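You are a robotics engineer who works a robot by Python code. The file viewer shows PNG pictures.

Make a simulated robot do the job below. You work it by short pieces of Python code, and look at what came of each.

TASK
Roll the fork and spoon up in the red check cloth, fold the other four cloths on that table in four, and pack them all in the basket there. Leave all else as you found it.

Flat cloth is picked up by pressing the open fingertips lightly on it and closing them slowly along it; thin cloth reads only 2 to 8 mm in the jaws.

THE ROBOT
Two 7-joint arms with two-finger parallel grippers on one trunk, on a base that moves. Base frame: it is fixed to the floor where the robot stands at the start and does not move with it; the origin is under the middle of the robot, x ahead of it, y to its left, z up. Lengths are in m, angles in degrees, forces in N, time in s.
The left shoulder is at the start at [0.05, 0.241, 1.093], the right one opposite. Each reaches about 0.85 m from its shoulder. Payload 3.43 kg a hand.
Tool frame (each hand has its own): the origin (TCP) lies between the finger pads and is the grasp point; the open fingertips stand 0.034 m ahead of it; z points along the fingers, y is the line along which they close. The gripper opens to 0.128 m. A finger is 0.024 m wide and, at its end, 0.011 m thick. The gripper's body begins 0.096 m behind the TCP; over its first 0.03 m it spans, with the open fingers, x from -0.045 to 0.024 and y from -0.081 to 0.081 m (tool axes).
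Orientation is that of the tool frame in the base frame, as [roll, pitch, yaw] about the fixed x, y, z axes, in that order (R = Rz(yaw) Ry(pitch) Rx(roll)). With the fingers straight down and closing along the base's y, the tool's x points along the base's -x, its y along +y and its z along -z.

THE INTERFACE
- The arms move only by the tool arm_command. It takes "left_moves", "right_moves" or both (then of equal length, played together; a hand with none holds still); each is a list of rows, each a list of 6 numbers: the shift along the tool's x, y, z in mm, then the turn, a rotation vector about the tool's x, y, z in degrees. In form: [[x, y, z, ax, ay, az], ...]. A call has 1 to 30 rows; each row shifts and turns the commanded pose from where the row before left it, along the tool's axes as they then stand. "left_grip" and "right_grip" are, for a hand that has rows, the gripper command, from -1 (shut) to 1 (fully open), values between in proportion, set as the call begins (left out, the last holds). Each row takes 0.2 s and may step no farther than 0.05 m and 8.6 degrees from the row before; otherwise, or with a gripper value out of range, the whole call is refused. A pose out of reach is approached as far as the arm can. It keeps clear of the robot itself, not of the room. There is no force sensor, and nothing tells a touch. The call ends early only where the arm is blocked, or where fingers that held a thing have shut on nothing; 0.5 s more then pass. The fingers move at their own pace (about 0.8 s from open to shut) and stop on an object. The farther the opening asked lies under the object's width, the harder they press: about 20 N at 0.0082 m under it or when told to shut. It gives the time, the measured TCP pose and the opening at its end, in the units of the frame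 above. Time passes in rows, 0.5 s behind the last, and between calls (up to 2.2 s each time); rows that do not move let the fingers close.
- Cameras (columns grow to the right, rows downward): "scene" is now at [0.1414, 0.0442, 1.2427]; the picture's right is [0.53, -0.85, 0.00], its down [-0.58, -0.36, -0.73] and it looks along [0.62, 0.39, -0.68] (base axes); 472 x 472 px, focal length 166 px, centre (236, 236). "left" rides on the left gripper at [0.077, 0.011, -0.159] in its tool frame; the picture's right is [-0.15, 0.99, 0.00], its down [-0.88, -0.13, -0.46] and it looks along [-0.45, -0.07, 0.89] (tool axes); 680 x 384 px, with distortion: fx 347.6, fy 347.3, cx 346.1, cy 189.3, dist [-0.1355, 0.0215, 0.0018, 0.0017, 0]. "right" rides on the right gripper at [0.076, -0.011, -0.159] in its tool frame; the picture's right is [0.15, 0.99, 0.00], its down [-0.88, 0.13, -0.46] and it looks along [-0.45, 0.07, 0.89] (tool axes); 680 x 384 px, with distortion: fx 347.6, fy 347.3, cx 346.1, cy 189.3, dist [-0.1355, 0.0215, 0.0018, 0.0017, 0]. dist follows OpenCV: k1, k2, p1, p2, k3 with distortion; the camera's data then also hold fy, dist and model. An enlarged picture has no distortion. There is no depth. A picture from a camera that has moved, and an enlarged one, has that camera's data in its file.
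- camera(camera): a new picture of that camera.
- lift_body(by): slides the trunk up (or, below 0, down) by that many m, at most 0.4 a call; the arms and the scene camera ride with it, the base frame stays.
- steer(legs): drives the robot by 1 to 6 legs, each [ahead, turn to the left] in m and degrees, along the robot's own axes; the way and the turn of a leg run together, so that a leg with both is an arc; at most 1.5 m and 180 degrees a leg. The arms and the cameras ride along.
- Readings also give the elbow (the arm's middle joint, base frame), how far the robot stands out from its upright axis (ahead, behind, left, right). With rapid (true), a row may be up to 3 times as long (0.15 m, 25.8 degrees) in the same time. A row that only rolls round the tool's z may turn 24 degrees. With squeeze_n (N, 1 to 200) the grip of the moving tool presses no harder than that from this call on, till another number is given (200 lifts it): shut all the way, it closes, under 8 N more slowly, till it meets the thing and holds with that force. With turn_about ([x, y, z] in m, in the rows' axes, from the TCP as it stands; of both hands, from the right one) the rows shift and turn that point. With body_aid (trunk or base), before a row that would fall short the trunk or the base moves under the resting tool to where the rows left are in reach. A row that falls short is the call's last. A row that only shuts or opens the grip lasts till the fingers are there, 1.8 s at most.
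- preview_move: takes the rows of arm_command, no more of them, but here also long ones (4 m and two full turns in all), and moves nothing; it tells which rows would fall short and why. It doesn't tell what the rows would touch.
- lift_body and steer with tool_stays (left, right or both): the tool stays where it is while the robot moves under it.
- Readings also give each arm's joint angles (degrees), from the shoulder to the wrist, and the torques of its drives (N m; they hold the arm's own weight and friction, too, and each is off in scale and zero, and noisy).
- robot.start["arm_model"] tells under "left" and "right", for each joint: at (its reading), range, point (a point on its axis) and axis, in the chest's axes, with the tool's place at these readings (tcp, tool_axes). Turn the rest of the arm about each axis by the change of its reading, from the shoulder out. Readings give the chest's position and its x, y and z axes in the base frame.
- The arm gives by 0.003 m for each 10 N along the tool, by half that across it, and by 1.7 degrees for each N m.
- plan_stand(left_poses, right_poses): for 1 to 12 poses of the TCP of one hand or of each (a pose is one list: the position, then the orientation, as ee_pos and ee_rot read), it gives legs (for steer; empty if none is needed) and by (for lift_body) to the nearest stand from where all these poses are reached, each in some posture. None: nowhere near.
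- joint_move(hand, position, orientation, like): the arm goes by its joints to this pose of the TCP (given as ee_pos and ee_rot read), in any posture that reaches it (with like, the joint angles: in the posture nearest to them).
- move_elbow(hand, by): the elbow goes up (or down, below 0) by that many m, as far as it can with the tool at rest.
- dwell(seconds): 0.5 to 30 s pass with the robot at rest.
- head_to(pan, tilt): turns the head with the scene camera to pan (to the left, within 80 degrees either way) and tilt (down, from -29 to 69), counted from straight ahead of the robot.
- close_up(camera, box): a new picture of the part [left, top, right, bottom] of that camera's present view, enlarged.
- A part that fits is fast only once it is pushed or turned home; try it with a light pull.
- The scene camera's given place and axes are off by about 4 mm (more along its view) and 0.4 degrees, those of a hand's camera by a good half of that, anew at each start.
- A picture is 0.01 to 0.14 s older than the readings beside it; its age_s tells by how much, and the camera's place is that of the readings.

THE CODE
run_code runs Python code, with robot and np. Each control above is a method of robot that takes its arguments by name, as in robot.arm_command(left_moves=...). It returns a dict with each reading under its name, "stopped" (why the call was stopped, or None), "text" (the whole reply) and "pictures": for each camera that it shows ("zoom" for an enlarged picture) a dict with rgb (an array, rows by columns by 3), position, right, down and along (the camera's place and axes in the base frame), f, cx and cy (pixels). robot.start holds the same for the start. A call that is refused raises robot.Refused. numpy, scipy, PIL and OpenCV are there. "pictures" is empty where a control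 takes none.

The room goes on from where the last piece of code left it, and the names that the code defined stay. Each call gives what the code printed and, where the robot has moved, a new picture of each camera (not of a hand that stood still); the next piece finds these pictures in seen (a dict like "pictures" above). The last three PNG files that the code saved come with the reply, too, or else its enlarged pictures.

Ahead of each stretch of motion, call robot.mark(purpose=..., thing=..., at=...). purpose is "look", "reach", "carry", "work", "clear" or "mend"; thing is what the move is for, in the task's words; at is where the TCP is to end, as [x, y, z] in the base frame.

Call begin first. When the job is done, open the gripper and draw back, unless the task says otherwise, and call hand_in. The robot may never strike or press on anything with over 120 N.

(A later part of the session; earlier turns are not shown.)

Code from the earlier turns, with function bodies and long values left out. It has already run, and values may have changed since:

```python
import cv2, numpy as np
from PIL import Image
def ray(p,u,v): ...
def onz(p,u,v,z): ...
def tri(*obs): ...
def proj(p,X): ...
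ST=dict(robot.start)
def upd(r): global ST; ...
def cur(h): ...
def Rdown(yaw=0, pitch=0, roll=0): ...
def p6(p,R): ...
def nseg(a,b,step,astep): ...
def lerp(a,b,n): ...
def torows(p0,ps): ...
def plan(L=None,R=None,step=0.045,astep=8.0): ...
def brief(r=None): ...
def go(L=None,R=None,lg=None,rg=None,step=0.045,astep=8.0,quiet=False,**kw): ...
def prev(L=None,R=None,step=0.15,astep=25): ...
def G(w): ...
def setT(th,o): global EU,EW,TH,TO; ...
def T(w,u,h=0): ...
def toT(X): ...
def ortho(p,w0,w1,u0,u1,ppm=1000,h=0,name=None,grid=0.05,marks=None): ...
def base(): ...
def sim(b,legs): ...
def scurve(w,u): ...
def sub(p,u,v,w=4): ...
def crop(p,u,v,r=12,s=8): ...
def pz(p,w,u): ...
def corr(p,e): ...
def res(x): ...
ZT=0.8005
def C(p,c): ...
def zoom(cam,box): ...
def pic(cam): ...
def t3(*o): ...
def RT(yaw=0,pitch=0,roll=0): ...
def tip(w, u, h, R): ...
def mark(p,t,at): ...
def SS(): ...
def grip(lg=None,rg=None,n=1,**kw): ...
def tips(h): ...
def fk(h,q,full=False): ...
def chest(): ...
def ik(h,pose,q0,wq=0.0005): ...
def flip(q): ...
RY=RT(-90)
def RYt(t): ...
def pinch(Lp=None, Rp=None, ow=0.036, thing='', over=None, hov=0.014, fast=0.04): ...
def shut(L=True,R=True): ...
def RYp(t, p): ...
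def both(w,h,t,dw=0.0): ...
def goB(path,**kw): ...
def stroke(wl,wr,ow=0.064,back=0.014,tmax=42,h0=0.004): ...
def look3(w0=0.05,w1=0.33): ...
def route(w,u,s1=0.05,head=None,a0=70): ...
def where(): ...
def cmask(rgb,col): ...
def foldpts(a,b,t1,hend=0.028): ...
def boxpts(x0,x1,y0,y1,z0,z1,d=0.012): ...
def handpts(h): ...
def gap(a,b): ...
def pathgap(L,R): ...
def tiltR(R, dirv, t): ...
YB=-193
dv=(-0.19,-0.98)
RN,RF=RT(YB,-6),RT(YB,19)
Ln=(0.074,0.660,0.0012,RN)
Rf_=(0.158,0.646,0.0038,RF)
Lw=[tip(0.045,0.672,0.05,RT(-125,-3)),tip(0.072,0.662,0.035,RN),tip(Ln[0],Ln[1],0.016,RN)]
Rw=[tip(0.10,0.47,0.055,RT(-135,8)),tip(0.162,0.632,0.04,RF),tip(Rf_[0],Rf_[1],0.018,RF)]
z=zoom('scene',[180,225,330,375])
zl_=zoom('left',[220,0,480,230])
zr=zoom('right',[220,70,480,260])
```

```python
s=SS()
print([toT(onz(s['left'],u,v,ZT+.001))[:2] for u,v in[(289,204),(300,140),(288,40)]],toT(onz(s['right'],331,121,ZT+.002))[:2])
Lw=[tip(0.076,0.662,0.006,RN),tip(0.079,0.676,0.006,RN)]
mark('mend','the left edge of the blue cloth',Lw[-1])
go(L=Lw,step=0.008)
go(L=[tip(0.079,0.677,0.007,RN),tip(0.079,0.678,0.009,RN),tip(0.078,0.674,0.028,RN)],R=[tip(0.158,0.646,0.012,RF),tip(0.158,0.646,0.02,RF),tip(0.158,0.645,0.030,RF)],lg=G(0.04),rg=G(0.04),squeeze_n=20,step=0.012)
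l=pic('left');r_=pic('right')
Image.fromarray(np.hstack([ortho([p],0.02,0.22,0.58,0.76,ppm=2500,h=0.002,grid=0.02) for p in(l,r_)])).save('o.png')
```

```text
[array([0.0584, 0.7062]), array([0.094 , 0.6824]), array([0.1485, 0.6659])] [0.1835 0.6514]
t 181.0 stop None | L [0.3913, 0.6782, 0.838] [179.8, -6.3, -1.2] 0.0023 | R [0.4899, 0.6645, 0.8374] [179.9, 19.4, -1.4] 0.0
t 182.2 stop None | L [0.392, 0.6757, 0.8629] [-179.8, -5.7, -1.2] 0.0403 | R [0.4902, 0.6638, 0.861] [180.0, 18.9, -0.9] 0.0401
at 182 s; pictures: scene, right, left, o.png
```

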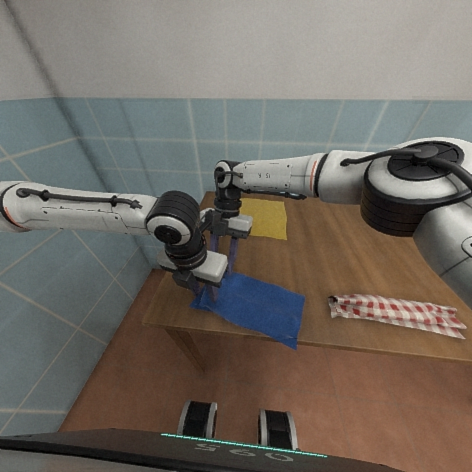

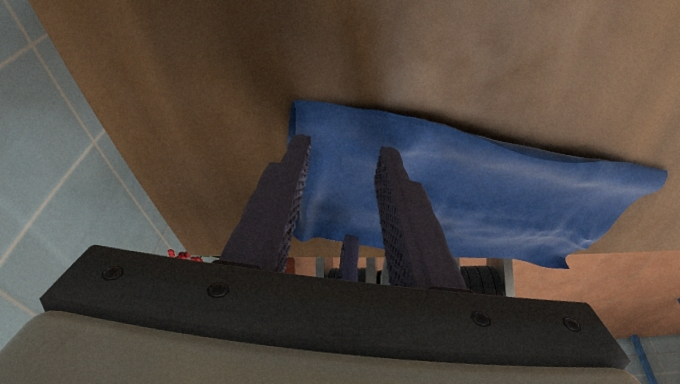

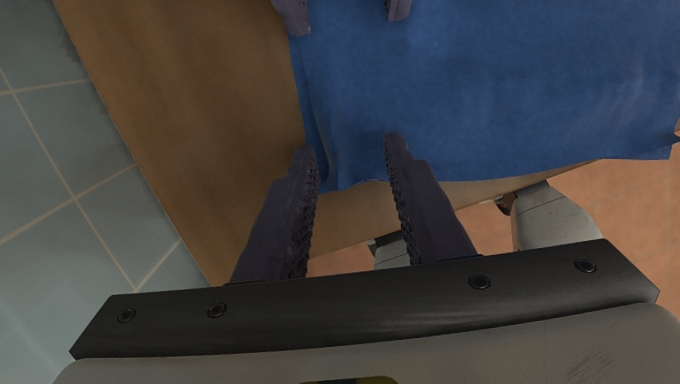

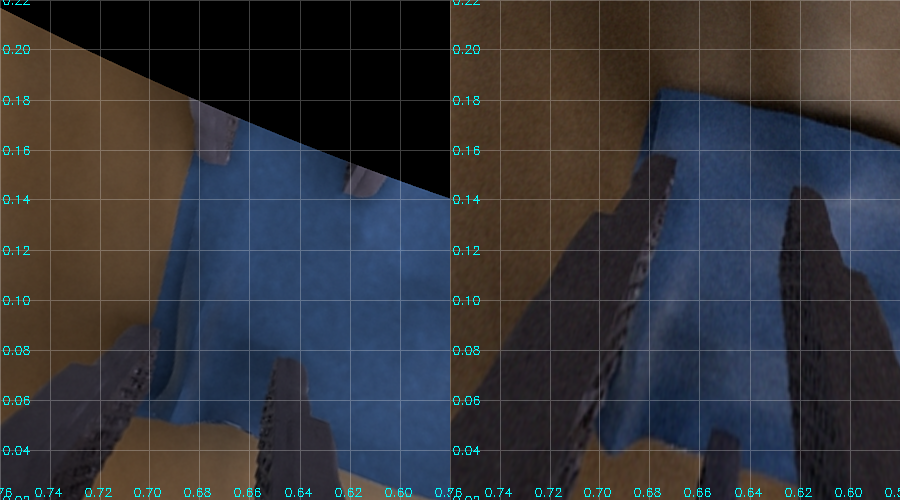

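```python
Ln=(0.074,0.660,0.0005,RN);Rf_=(0.150,0.650,0.003,RF)
print(gap(tip(*Ln),tip(*Rf_)))
RN,RF=RT(YB,-8),RT(YB,19)
Ln=(0.072,0.660,0.0012,RN);Rf_=(0.151,0.650,0.003,RF);print(gap(tip(*Ln),tip(*Rf_)))
pinch(Ln,Rf_,0.04,'the left edge of the blue cloth',fast=0.02)
shut()
z=zoom('scene',[180,225,330,375])
ortho([z],-0.03,0.25,0.34,0.76,ppm=1500,h=0.002,name='o.png');
zl_=zoom('left',[220,0,480,230]);zr=zoom('right',[220,70,480,260])
Image.fromarray(np.hstack([zl_['rgb'],zr['rgb']])).save('a.png')
```

```text
0.0036832534253257937
0.004892907413340439
pressed [array([0.0723, 0.6595, 0.0031]), array([0.1506, 0.6495, 0.0046])]
t 186.7 stop None | L [0.3878, 0.6604, 0.8372] [179.8, -8.6, -0.8] 0.0118 | R [0.4822, 0.6668, 0.8372] [-180.0, 18.7, -1.4] 0.0034
at 187 s; pictures: scene, right, left, o.png, a.png
```

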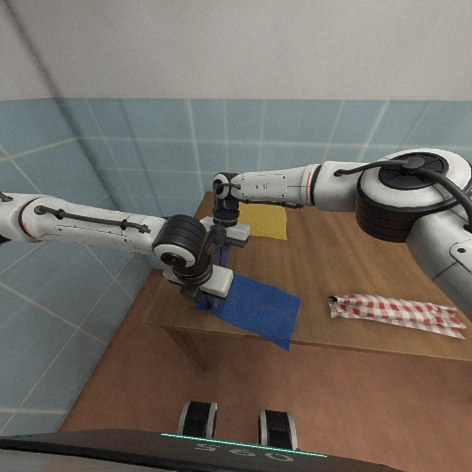

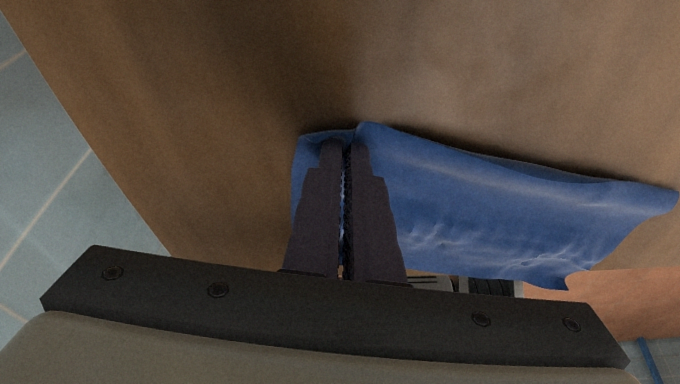

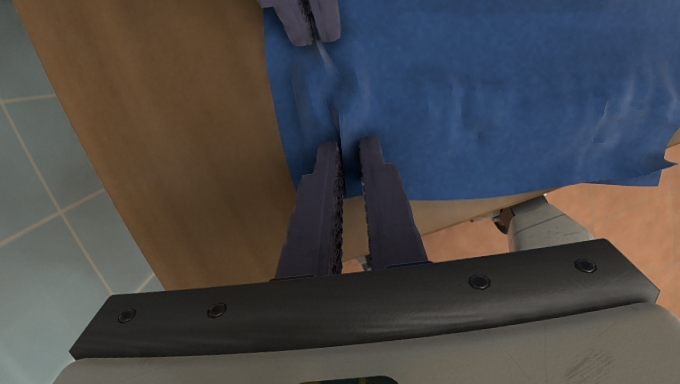

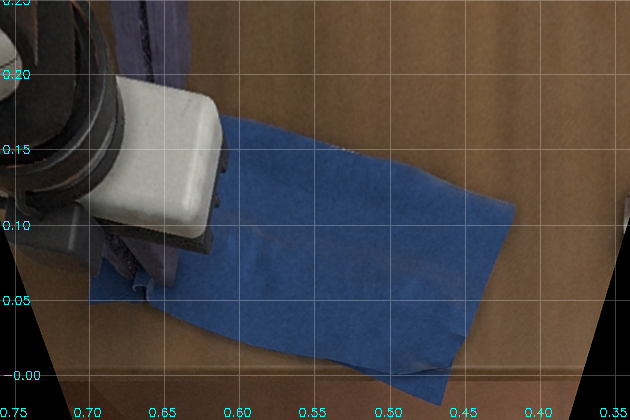

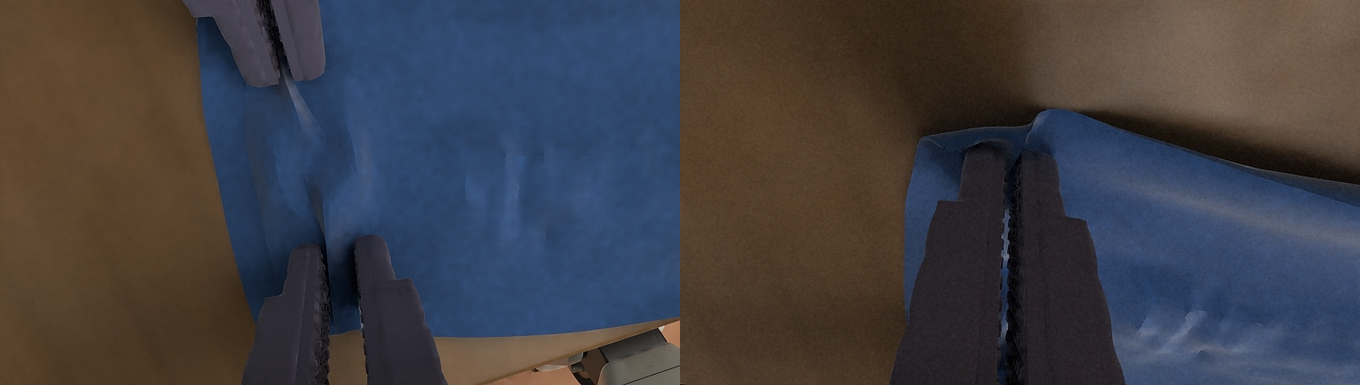

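```python
dv=np.array([-0.27,-0.963])
def sidepose(P,R,s,h,t): return tip(P[0]+dv[0]*s,P[1]+dv[1]*s,h,tiltR(R,dv,t))
pts=[(0.003,0.008,0),(0.014,0.022,1),(0.045,0.052,3),(0.078,0.076,5)]
Lw=[sidepose(Ln,RN,*p) for p in pts];Rw=[sidepose(Rf_,RF,p[0],p[1]+0.002,p[2]) for p in pts]
mark('work','fold the blue cloth in four',Rw[-1])
go(L=Lw,R=Rw,lg=-1,rg=-1,squeeze_n=20,step=[0.004,0.012,0.018,0.018])
z=zoom('scene',[170,215,330,375])
```

```text
t 189.2 stop None | L [0.3824, 0.5807, 0.9083] [-174.8, -7.7, -1.9] 0.0086 | R [0.4784, 0.5859, 0.9093] [-174.9, 18.7, 0.4] 0.0019
at 189 s; pictures: scene, right, left, 279_zoom.png
```

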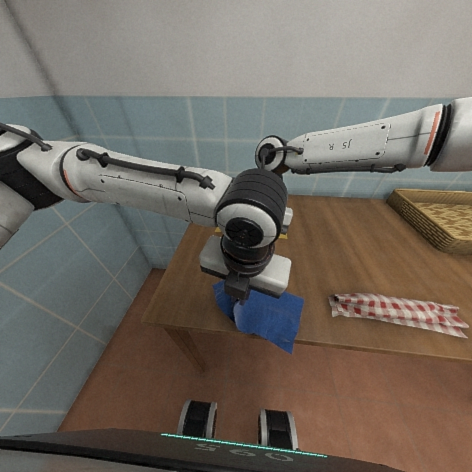

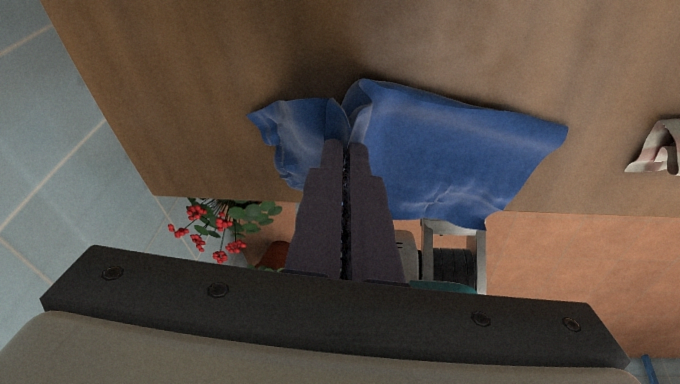

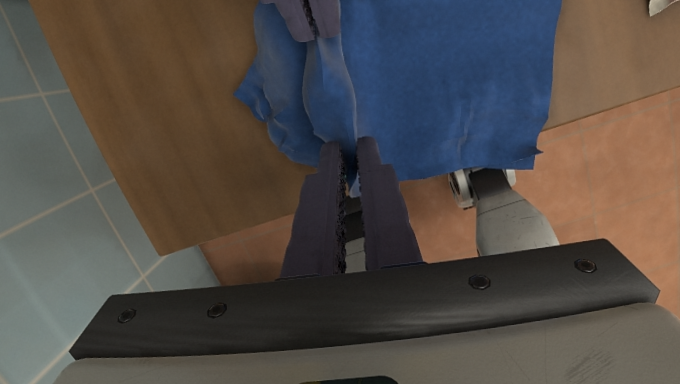

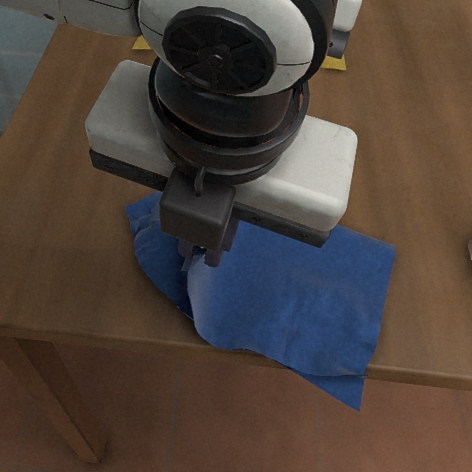

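```python
s=SS();print(t3((s['left'],234,95),(s['right'],247,115)))
def pp(P,R,dw,du,h,t=0): return tip(P[0]+dw,P[1]+du,h,tiltR(R,dv,t))
pts=[(-0.004,-0.035,0.06,3),(0.006,0.005,0.03,0),(0.02,0.035,0.014,0),(0.035,0.055,0.010,0)]
Lw=[pp(Ln,RN,*p) for p in pts];Rw=[pp(Rf_,RF,p[0],p[1]+0.1*max(0,p[1]),p[2]+0.002,p[3]) for p in pts]
prev(L=Lw,R=Rw)
mark('mend','the blue cloth (lay the top layer back)',Rw[-1])
go(L=Lw,R=Rw,step=0.016)
z=zoom('scene',[160,215,330,385])
ortho([z],-0.03,0.27,0.38,0.80,ppm=1500,h=0.002,name='o.png');
```

```text
(array([0.1167, 0.6675, 0.003 ]), [0.0002, 0.0002])
right hand would fall short: row 3, 4 (row 3: the arm would meet the robot's body; short by 0.012 m and 0.0 degrees; no clear posture reaches the last pose from here; it does with the base 0.1 m ahead and 0.0 to the left; it does with the tool turned by [10.0, -11.0, -3.0] degrees about the base axes; with body_aid the robot looks for a place from which the rows are in reach)
t 191.7 stop None | L [0.3995, 0.6989, 0.8476] [179.9, -8.0, -1.2] 0.0087 | R [0.491, 0.6983, 0.8533] [-179.9, 19.1, -0.9] 0.0019
at 192 s; pictures: scene, right, left, o.png
```

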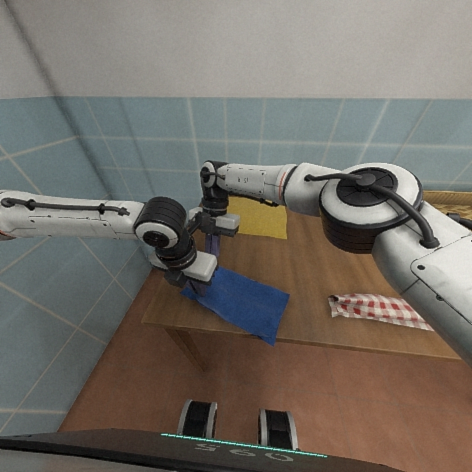

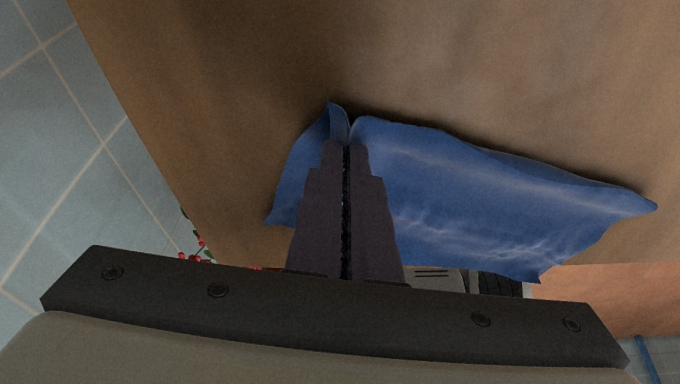

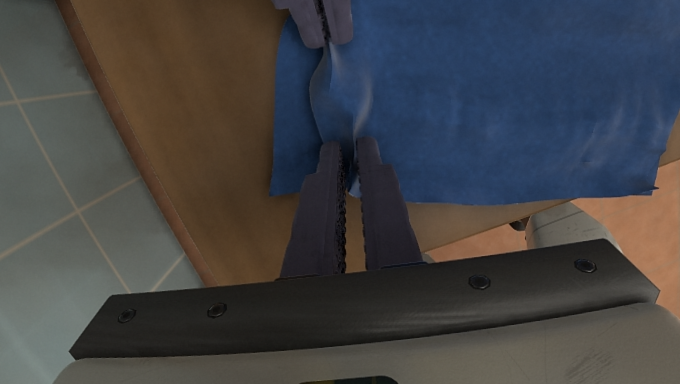

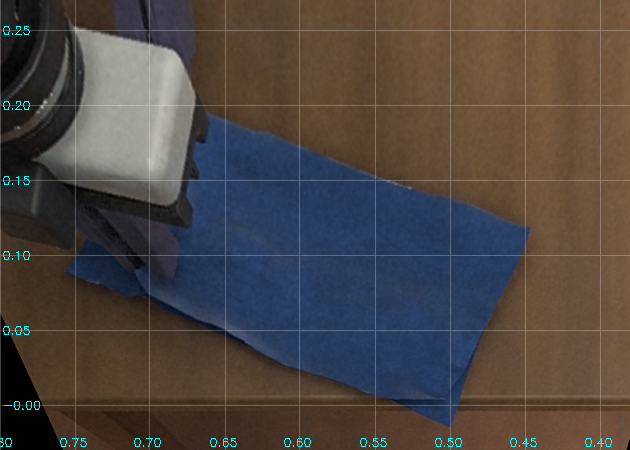

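```python
print(tips('left'),tips('right'))
a=tips('left');b=tips('right')
YB2=-200;RN2=RT(YB2,-8)
Lw=[tip(a[0]+0.001,a[1]+0.002,0.009,RN),tip(a[0]+0.003,a[1]+0.008,0.009,RN),tip(a[0]+0.006,a[1]+0.014,0.03,RN2)]
Rw=[tip(b[0]-0.002,b[1],0.010,RF)]
prev(L=Lw,R=Rw)
mark('mend','the near left corner of the blue cloth',Lw[-1])
go(L=Lw,R=Rw,lg=G(0.046),step=[0.008,0.008,0.02])
l=pic('left');r_=pic('right');z=zoom('scene',[165,260,245,340])
Image.fromarray(np.hstack([ortho([p],0.04,0.24,0.62,0.80,ppm=2500,h=0.002,grid=0.02) for p in(z,l,r_)])).save('o.png')
```

```text
[0.0916 0.6947 0.0134] [0.1656 0.679  0.0207]
every row is in reach
t 193.2 stop None | L [0.403, 0.7144, 0.8651] [179.9, -8.0, -8.3] 0.0458 | R [0.4891, 0.6975, 0.8429] [-179.9, 19.0, -0.9] 0.0021
at 193 s; pictures: scene, right, left, o.png
```

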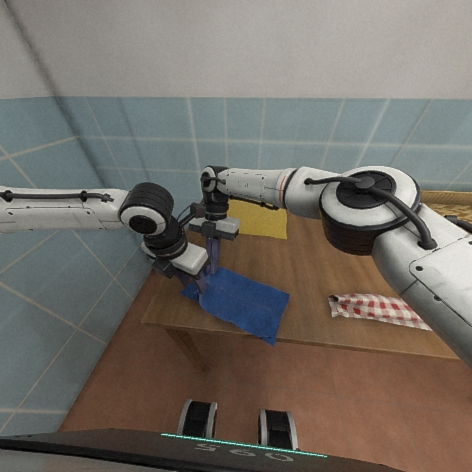

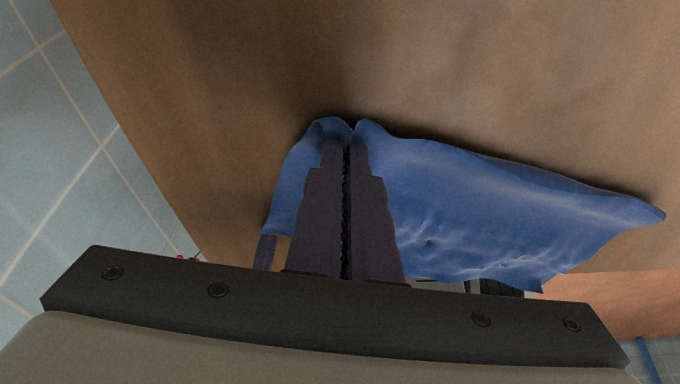

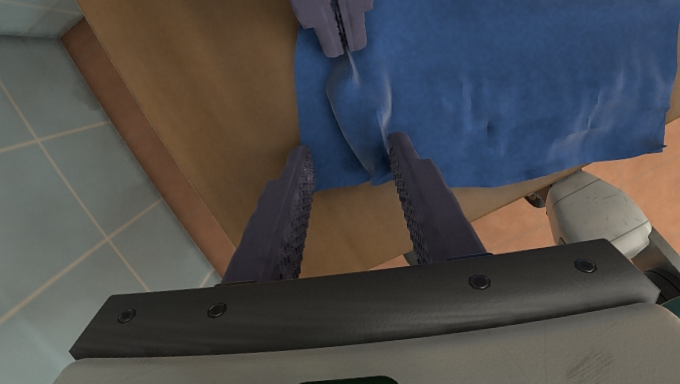

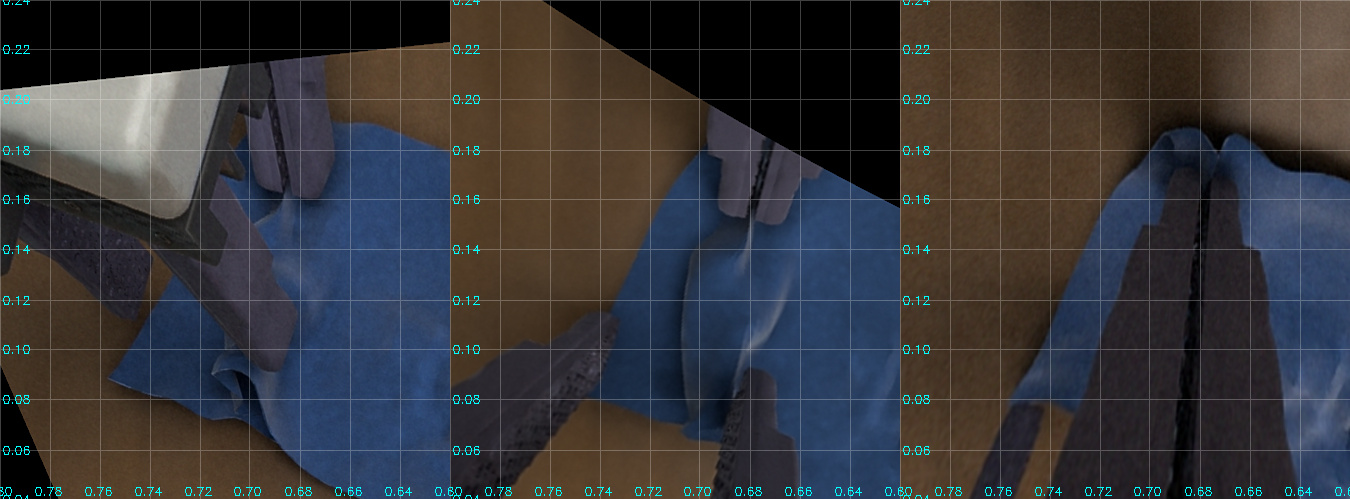

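```python
dv=np.array([-0.36,-0.933])
RN2=RT(-201,-8);RN3=tiltR(RN2,-dv,3)
P=tip(0.094,0.702,0.0016,RN3);print(gap(P,cur('right')))
mark('mend','the near left corner of the blue cloth',P)
go(L=[tip(0.094,0.703,0.026,RN3),tip(0.094,0.702,0.012,RN3),P],lg=G(0.072),step=[0.006,0.012,0.006])
print(tips('left'))
shut(True,False)
l=pic('left');z=zoom('scene',[165,260,245,340]);zl_=zoom('left',[220,0,480,230])
```

```text
0.0021715842435929633
t 194.6 stop None | L [0.4007, 0.7083, 0.8383] [177.3, -8.0, -8.8] 0.0714 | R [0.4887, 0.6974, 0.8434] [-179.8, 19.0, -0.9] 0.0021
[0.094  0.7016 0.0042]
t 199.8 stop None | L [0.401, 0.7086, 0.8371] [177.1, -8.2, -8.7] 0.011 | R [0.4887, 0.6975, 0.8431] [-179.9, 19.0, -0.9] 0.0021
at 200 s; pictures: scene, left, 294_zoom.png, 295_zoom.png
```

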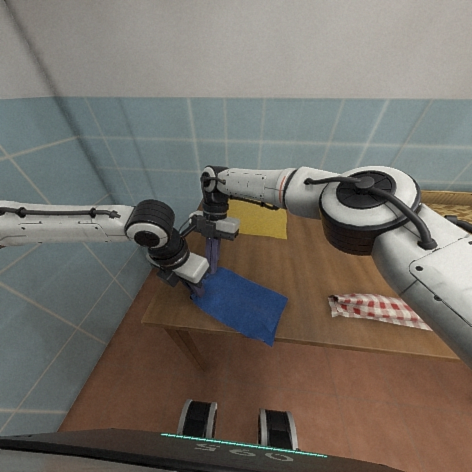

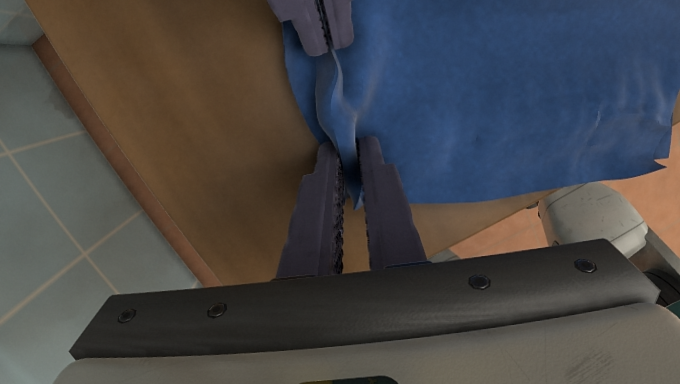

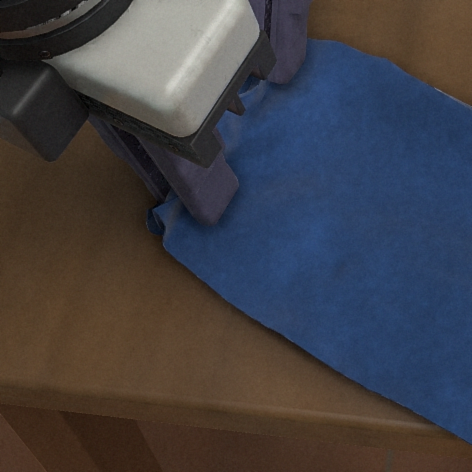

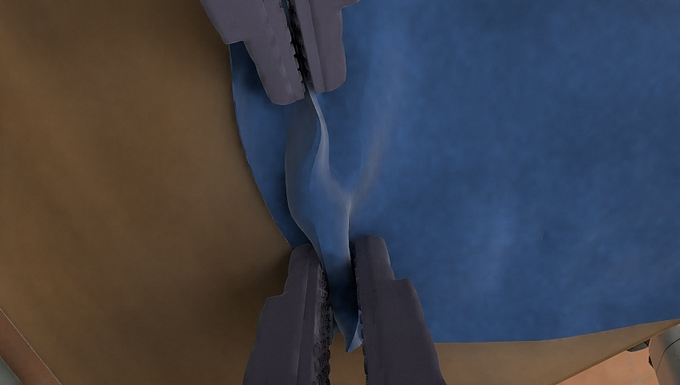

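```python
z=zoom('scene',[165,230,325,390]);ortho([z],-0.04,0.26,0.40,0.80,ppm=1500,h=0.002,name='o.png')
A_l,A_r=tips('left')[:2],tips('right')[:2];B_l,B_r=np.array([0.039,0.546]),np.array([0.107,0.517])
def fp(A,B,R,x,h,t): q=A+(B-A)*x;return tip(q[0],q[1],h,tiltR(R,dv,t))
pts=[(0.02,0.012,0),(0.10,0.026,1),(0.28,0.052,3),(0.46,0.070,5)]
rest=[(0.62,0.068,7),(0.82,0.045,9),(0.97,0.018,10)]
Lw=[fp(A_l,B_l,RN2,*p) for p in pts+rest];Rw=[fp(A_r,B_r,RF,p[0],p[1]+0.003,p[2]) for p in pts+rest]
prev(L=Lw,R=Rw);print(pathgap(Lw,Rw))
mark('work','fold the blue cloth in four',Rw[-1])
go(L=Lw[:4],R=Rw[:4],lg=-1,rg=-1,squeeze_n=20,step=[0.005,0.012,0.018,0.018])
z=zoom('scene',[165,230,325,390]);Image.fromarray(z['rgb']).save('a.png')
```

```text
every row is in reach
[np.float64(0.002), np.float64(0.002), np.float64(0.002), np.float64(0.002), np.float64(0.002), np.float64(0.002), np.float64(0.003)]
t 202.5 stop None | L [0.3895, 0.6288, 0.9023] [-175.1, -7.9, -9.8] 0.0032 | R [0.4783, 0.6171, 0.9059] [-175.0, 18.4, 0.1] 0.0019
at 202 s; pictures: scene, right, left, o.png, a.png
```

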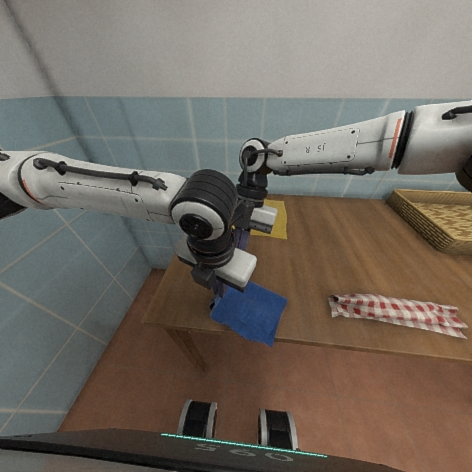

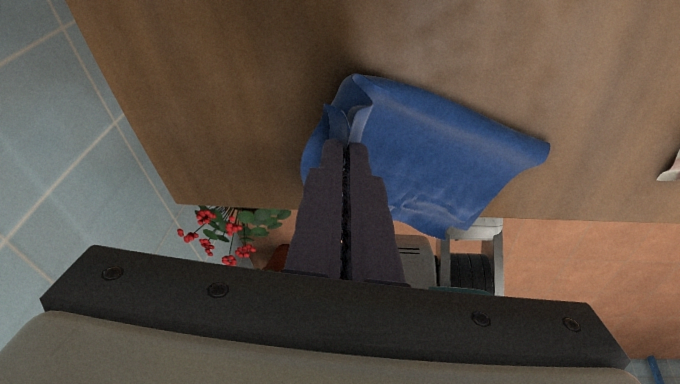

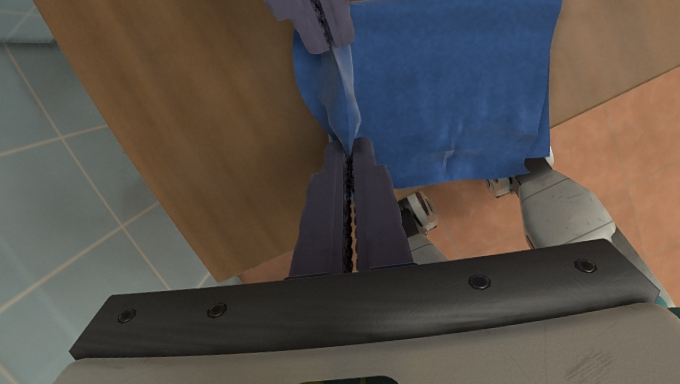

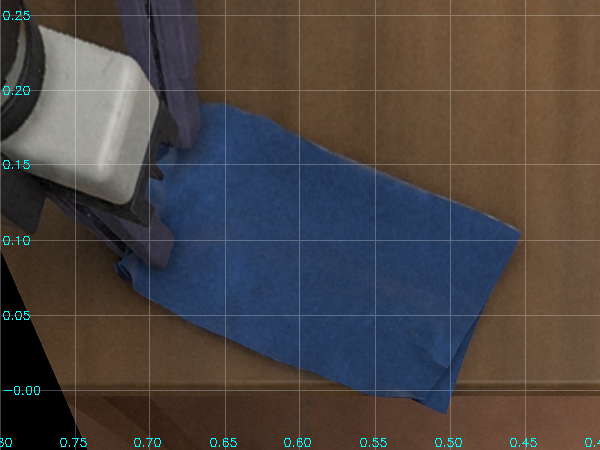

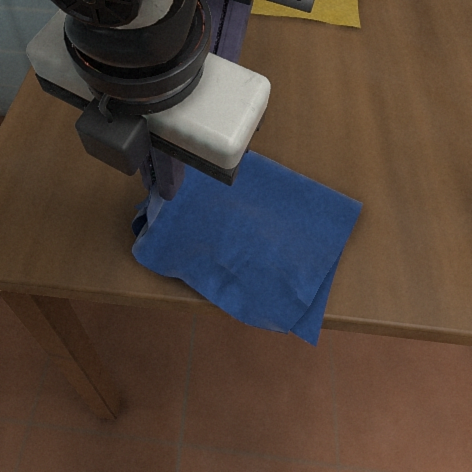

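```python
cf=toT(onz(z,363,204,ZT+.003))[:2];cn=toT(onz(z,316,346,ZT))[:2];print(cf,cn)
el=np.array([0.37,0.929]);es=np.array([0.929,-0.37])
B_l=cn+0.050*el+0.030*es;B_r=B_l+np.array([0.068,-0.028]);print(B_l,B_r,cf+0.05*el-0.028*es)
rest=[(0.62,0.068,7),(0.82,0.045,9),(1.0,0.015,10)]
Lw=[fp(A_l,B_l,RN2,*p) for p in rest];Rw=[fp(A_r,B_r,RF,p[0],p[1]+0.003,p[2]) for p in rest]
r=prev(L=Lw,R=Rw)
if 'every row' in r['text']:
    go(L=Lw,R=Rw,step=0.016)
    grip(G(0.034),G(0.034))
z=zoom('scene',[200,250,320,370])
zl_=zoom('left',[200,0,500,230]);zr=zoom('right',[200,50,500,260])
```

```text
[0.1021 0.4537] [-0.0157  0.5029]
[0.0307 0.5382] [0.0987 0.5102] [0.0946 0.5105]
every row is in reach
t 204.7 stop None | L [0.3713, 0.5286, 0.8476] [-170.0, -8.0, -10.4] 0.0032 | R [0.4589, 0.5139, 0.8497] [-169.6, 17.2, 2.1] 0.0021
t 205.4 stop None | L [0.3713, 0.5283, 0.8476] [-169.6, -7.8, -10.5] 0.0342 | R [0.4588, 0.5139, 0.8496] [-169.6, 17.2, 2.1] 0.034
at 205 s; pictures: scene, right, left, 305_zoom.png, 306_zoom.png, 307_zoom.png
```

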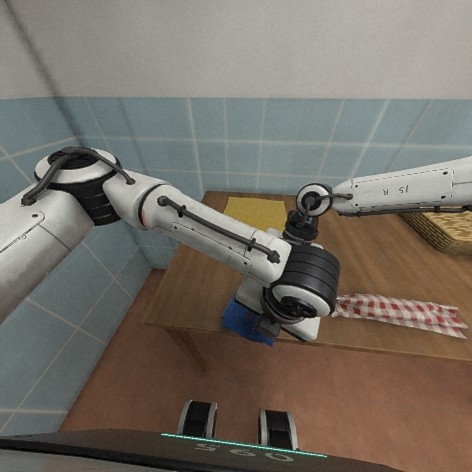

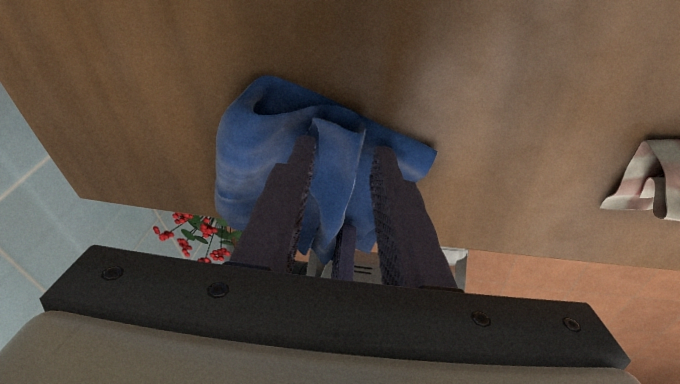

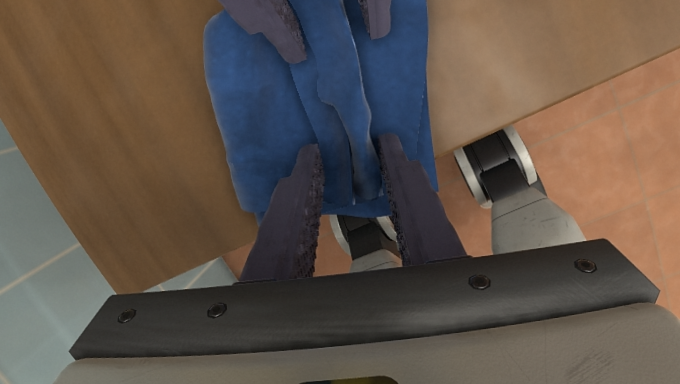

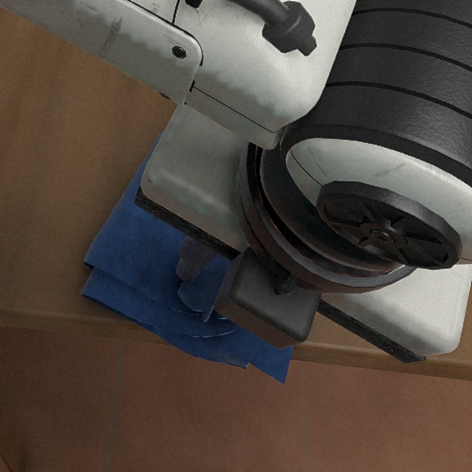

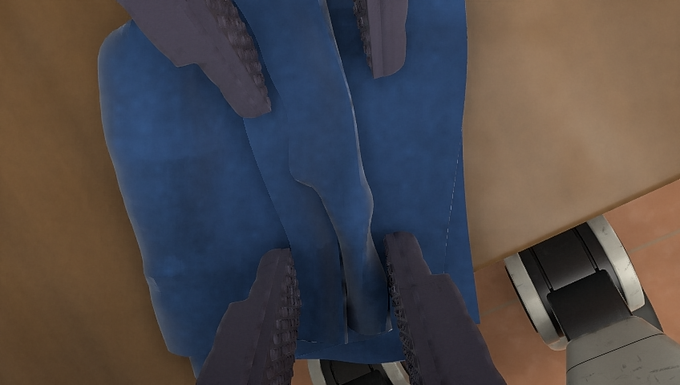

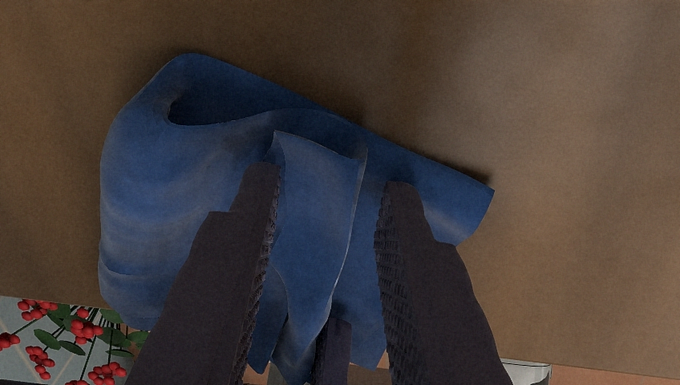

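```python
E_=[toT(onz(zl_,u,v,ZT+.011))[:2] for u,v in[(243,122),(285,245),(298,330)]];print(E_,[float(e@el) for e in E_])
print('hem fold',[float(toT(onz(zl_,u,v,ZT+.012))[:2]@el) for u,v in[(352,100),(372,230)]],'edge',float(cn@el),float(cf@el),'2nd fold',float(toT(onz(zl_,105,150,ZT+.008))[:2]@el))
print('far end',toT(onz(zr,274,132,ZT+.015)),toT(onz(zr,274,132,ZT+.015))[:2]@el)
a,b=tips('left')[:2],tips('right')[:2];print(a@el,b@el)
```

```text
[array([0.0945, 0.5434]), array([0.0483, 0.5529]), array([0.0154, 0.5664])] [0.5397716539131396, 0.5315128548566955, 0.5319085672111474]
hem fold [0.4987635203418185, 0.4967745732319001] edge 0.4613648001283628 0.45924220854520065 2nd fold 0.6001600836019797
far end [0.1247 0.5273 0.015 ] 0.5360048170747308
0.5118232685694444 0.5105163099783754
at 205 s; pictures: none, as the robot has not moved
```

```python
def wp2(P,R,s,h,t): q=P+el*s;return tip(q[0],q[1],h,tiltR(R,dv,t))
pts=[(0.004,0.018,5),(0.007,0.016,0),(0.007,0.0095,-2),(-0.068,0.0095,-2),(-0.078,0.03,0)]
Lw=[wp2(a,RN2,*p) for p in pts];Rw=[wp2(b,RF,p[0],p[1]+0.0025,p[2]) for p in pts]
r=prev(L=Lw,R=Rw)
if 'every row' in r['text']:
    mark('work','smooth the edge of the blue cloth',Rw[-1])
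    go(L=Lw,R=Rw,lg=G(0.068),rg=G(0.068),step=[0.01,0.005,0.005,0.013,0.02])
    z=zoom('scene',[200,250,320,370])
    zl_=zoom('left',[100,0,450,260]);zr=zoom('right',[100,20,450,280])
```

```text
every row is in reach
t 208.5 stop None | L [0.3592, 0.4571, 0.8649] [179.7, -8.1, -9.4] 0.0682 | R [0.4472, 0.4427, 0.865] [179.9, 18.9, -1.3] 0.068
at 208 s; pictures: scene, right, left, 311_zoom.png, 312_zoom.png, 313_zoom.png
```

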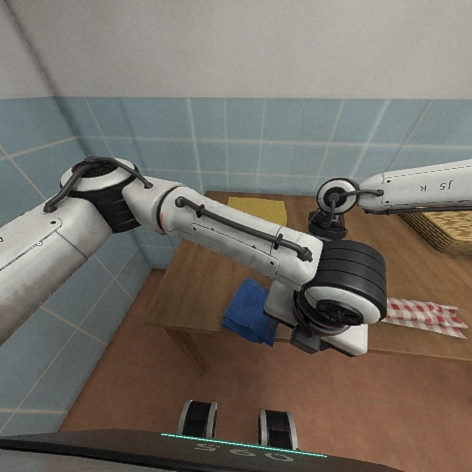

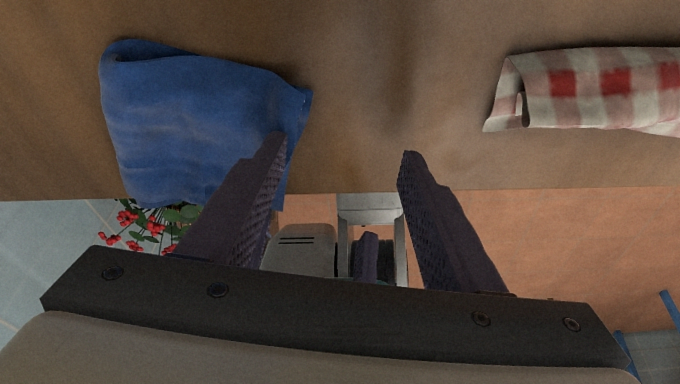

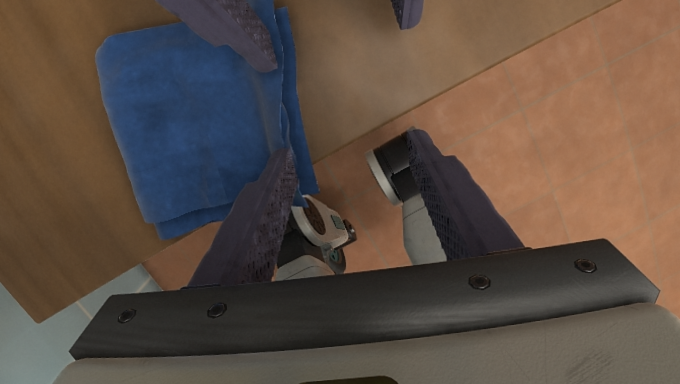

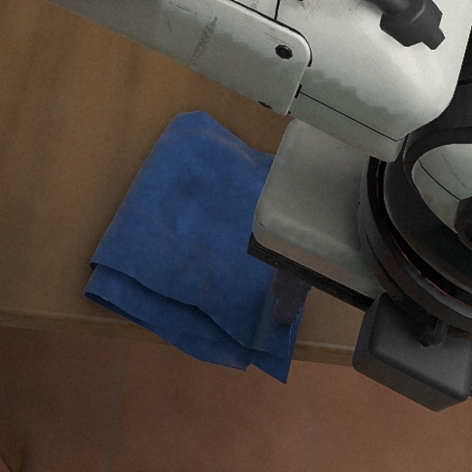

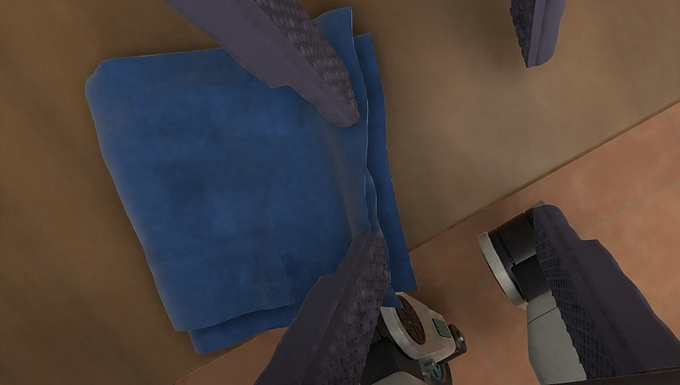

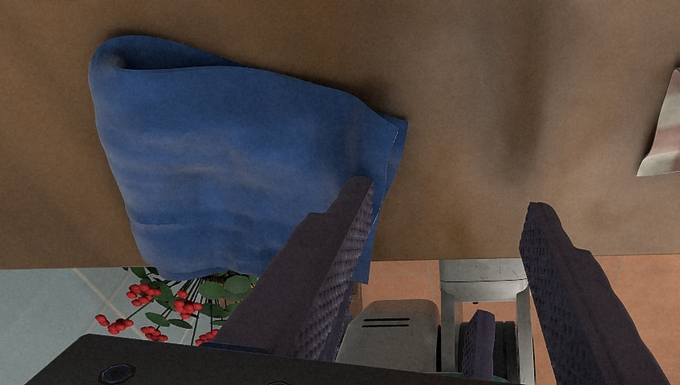

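```python
s=SS()
def toR(X):
    c,A=chest();v=A.T@(np.array(X)-c);return np.array([v[0],v[1],X[2]])
X,e=tri((s['left'],392,168),(s['scene'],278,425));print('right roller',toR(X),e)
print('scene outer edges at that z',[toR(onz(s['scene'],u,v,X[2])) for u,v in[(181,420),(297,425),(200,401)]])
print('caster',toR(onz(s['left'],325,222,0.12)),toR(onz(s['left'],352,235,0.1)))
print(ST['stands out'],toR(T(0.04,0.79,-0.7)))
print(robot.plan_stand(left_poses=[p6(*tip(0.38,0.685,0,RY))],right_poses=[p6(*tip(0.37,0.447,0,RY))])['text'])
```

```text
right roller [ 0.1621 -0.1178  0.4794] [0.0075, 0.0075]
scene outer edges at that z [array([0.1434, 0.1701, 0.4794]), array([ 0.1626, -0.1811,  0.4794]), array([0.1887, 0.1224, 0.4794])]
caster [0.0146 0.1447 0.12  ] [-0.0692  0.1038  0.1   ]
[0.52, 0.28, 0.3, 0.46] [0.3359 0.2181 0.1005]
legs: [[0.0, -26.6], [0.1677, 0.0], [0.0, 26.6]]
by: 0.0
at 208 s; pictures: scene
```

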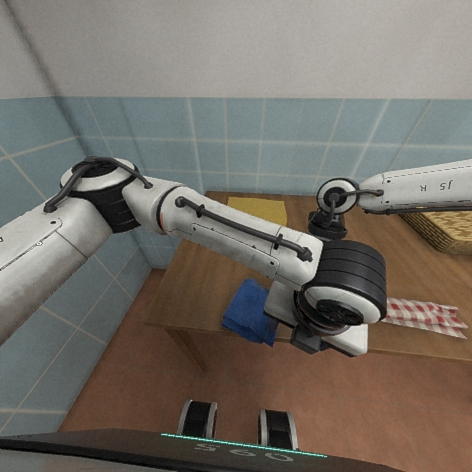

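```python
Lw=[tip(0.03,0.53,0.06,RT(-185,-6)),tip(0.16,0.67,0.06,RT(-130,0)),tip(0.29,0.686,0.04,RY)]
Rw=[tip(0.12,0.42,0.06,RT(-180,14)),tip(0.21,0.43,0.06,RT(-130,4)),tip(0.28,0.447,0.04,RY)]
print(pathgap(Lw,Rw));r=prev(L=Lw,R=Rw)
if 'every row' in r['text']:
    mark('reach','the near corners of the yellow cloth',tip(0.37,0.447,0.04,RY))
    go(L=Lw,R=Rw,lg=G(0.034),rg=G(0.034))
    r=upd(robot.steer(legs=[[0.085,-1.2]]));brief();where()
    z=zoom('scene',[170,250,320,400])
    ortho([z],-0.04,0.22,0.40,0.70,ppm=2000,h=0.004,name='o.png',grid=0.02)
```

```text
[np.float64(0.003), np.float64(0.012), np.float64(0.047)]
every row is in reach
t 212.3 stop None | L [0.5991, 0.7317, 0.8752] [-180.0, -0.1, 102.1] 0.0342 | R [0.6396, 0.4956, 0.8743] [179.9, 0.1, 101.9] 0.034
t 213.6 stop None | L [0.686, 0.7394, 0.8748] [-180.0, 0.0, 100.9] 0.0342 | R [0.7219, 0.5026, 0.8739] [179.9, 0.1, 100.7] 0.034
base [-0.2065  0.5663] 0.1
at 214 s; pictures: scene, right, left, o.png
```

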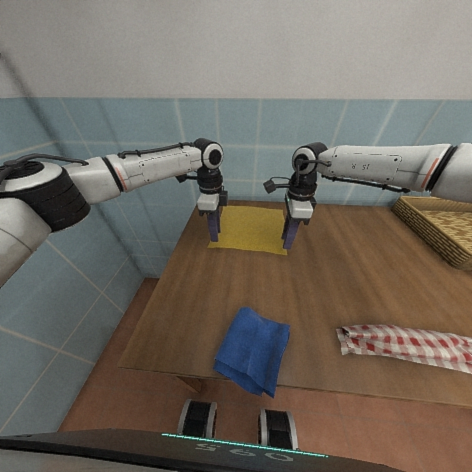

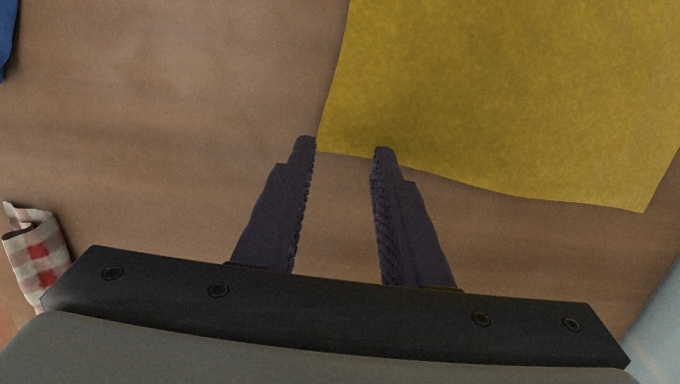

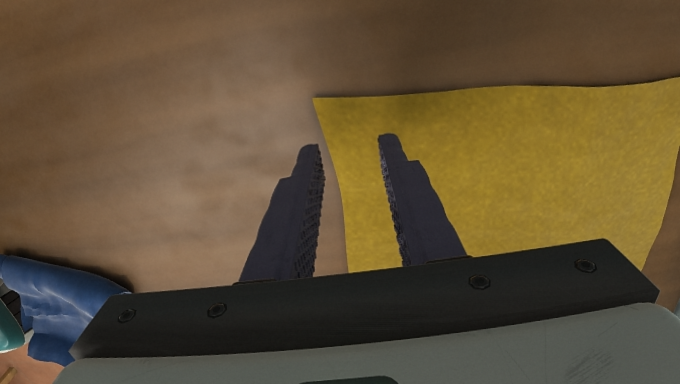

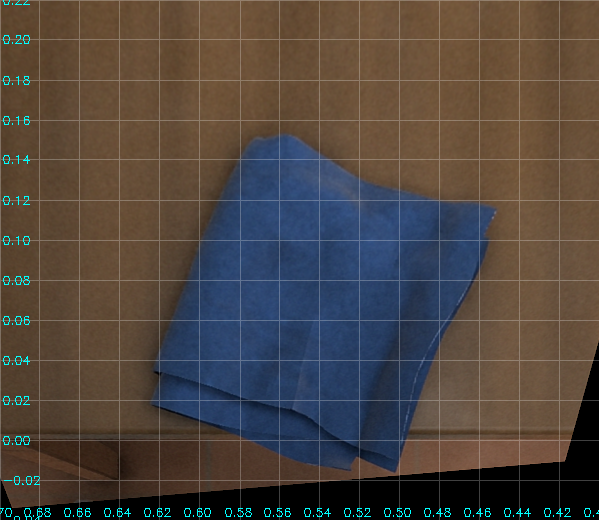

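```python
s=SS()
print([toT(onz(s['left'],u,v,ZT+.001))[:2] for u,v in[(313,97),(322,130)]],[toT(onz(s['right'],u,v,ZT+.001))[:2] for u,v in[(320,125),(643,212)]])
Lp=(0.381,0.686,-0.001,RY);Rp=(0.369,0.447,-0.0012,RY)
pinch(Lp,Rp,0.034,'the near corners of the yellow cloth',fast=0.02)
shut()
zl_=zoom('left',[260,70,440,230]);zr=zoom('right',[260,70,440,230])
```

```text
[array([0.3572, 0.7078]), array([0.3588, 0.684 ])] [array([0.3459, 0.445 ]), array([0.6284, 0.409 ])]
pressed [array([0.381 , 0.6865, 0.001 ]), array([0.369 , 0.4472, 0.0007])]
t 217.2 stop None | L [0.6892, 0.7485, 0.8356] [-179.9, 0.0, 101.7] 0.0021 | R [0.7266, 0.5136, 0.8354] [180.0, -0.3, 101.9] 0.0023
at 217 s; pictures: scene, right, left, 324_zoom.png, 325_zoom.png
```

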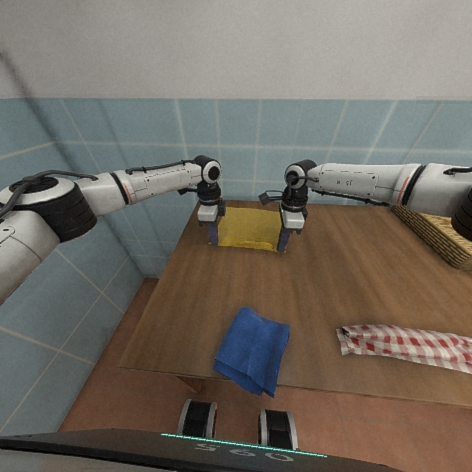

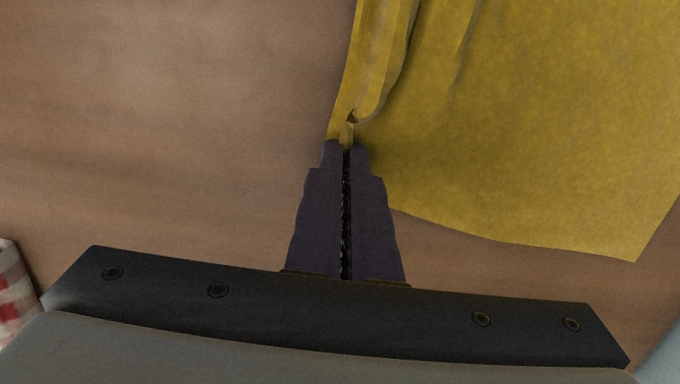

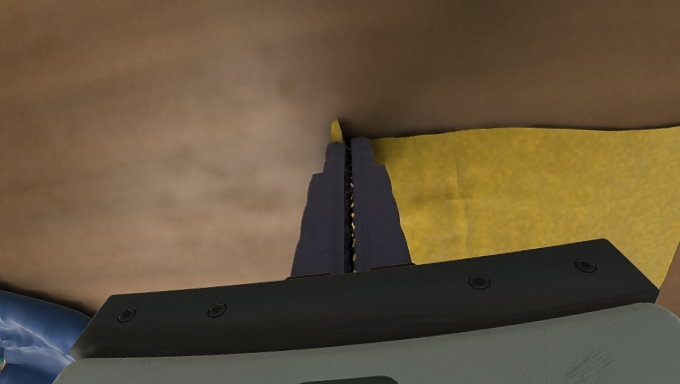

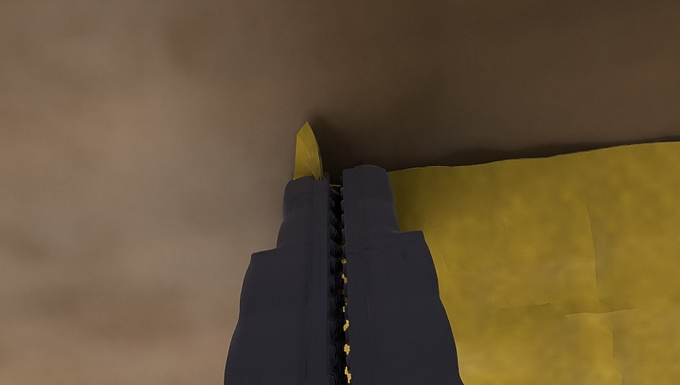

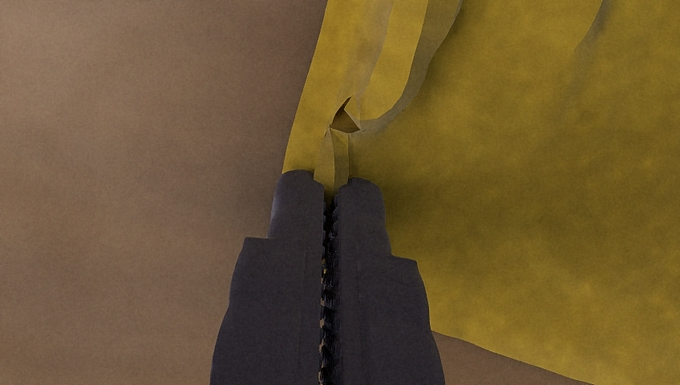

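```python
Lw=[tip(0.365,0.686,0.015,RY),tip(0.22,0.684,0.065,RY),tip(0.128,0.684,0.088,RY)]
Rw=[tip(0.356,0.446,0.015,RY),tip(0.218,0.443,0.065,RY),tip(0.128,0.443,0.088,RY)]
r=prev(L=Lw,R=Rw)
if 'every row' in r['text']:
    mark('carry','the yellow cloth into reach',Rw[-1])
    go(L=Lw,R=Rw,step=[0.012,0.028,0.022])
    z=zoom('scene',[180,200,330,350])
    ortho([z],0.1,0.42,0.36,0.76,ppm=1500,h=0.001,name='o.png')
```

```text
every row is in reach
t 220.3 stop None | L [0.4418, 0.6959, 0.9195] [179.6, 0.1, 101.8] 0.0021 | R [0.4911, 0.4604, 0.9205] [179.9, 0.0, 101.9] 0.0023
at 220 s; pictures: scene, right, left, o.png
```

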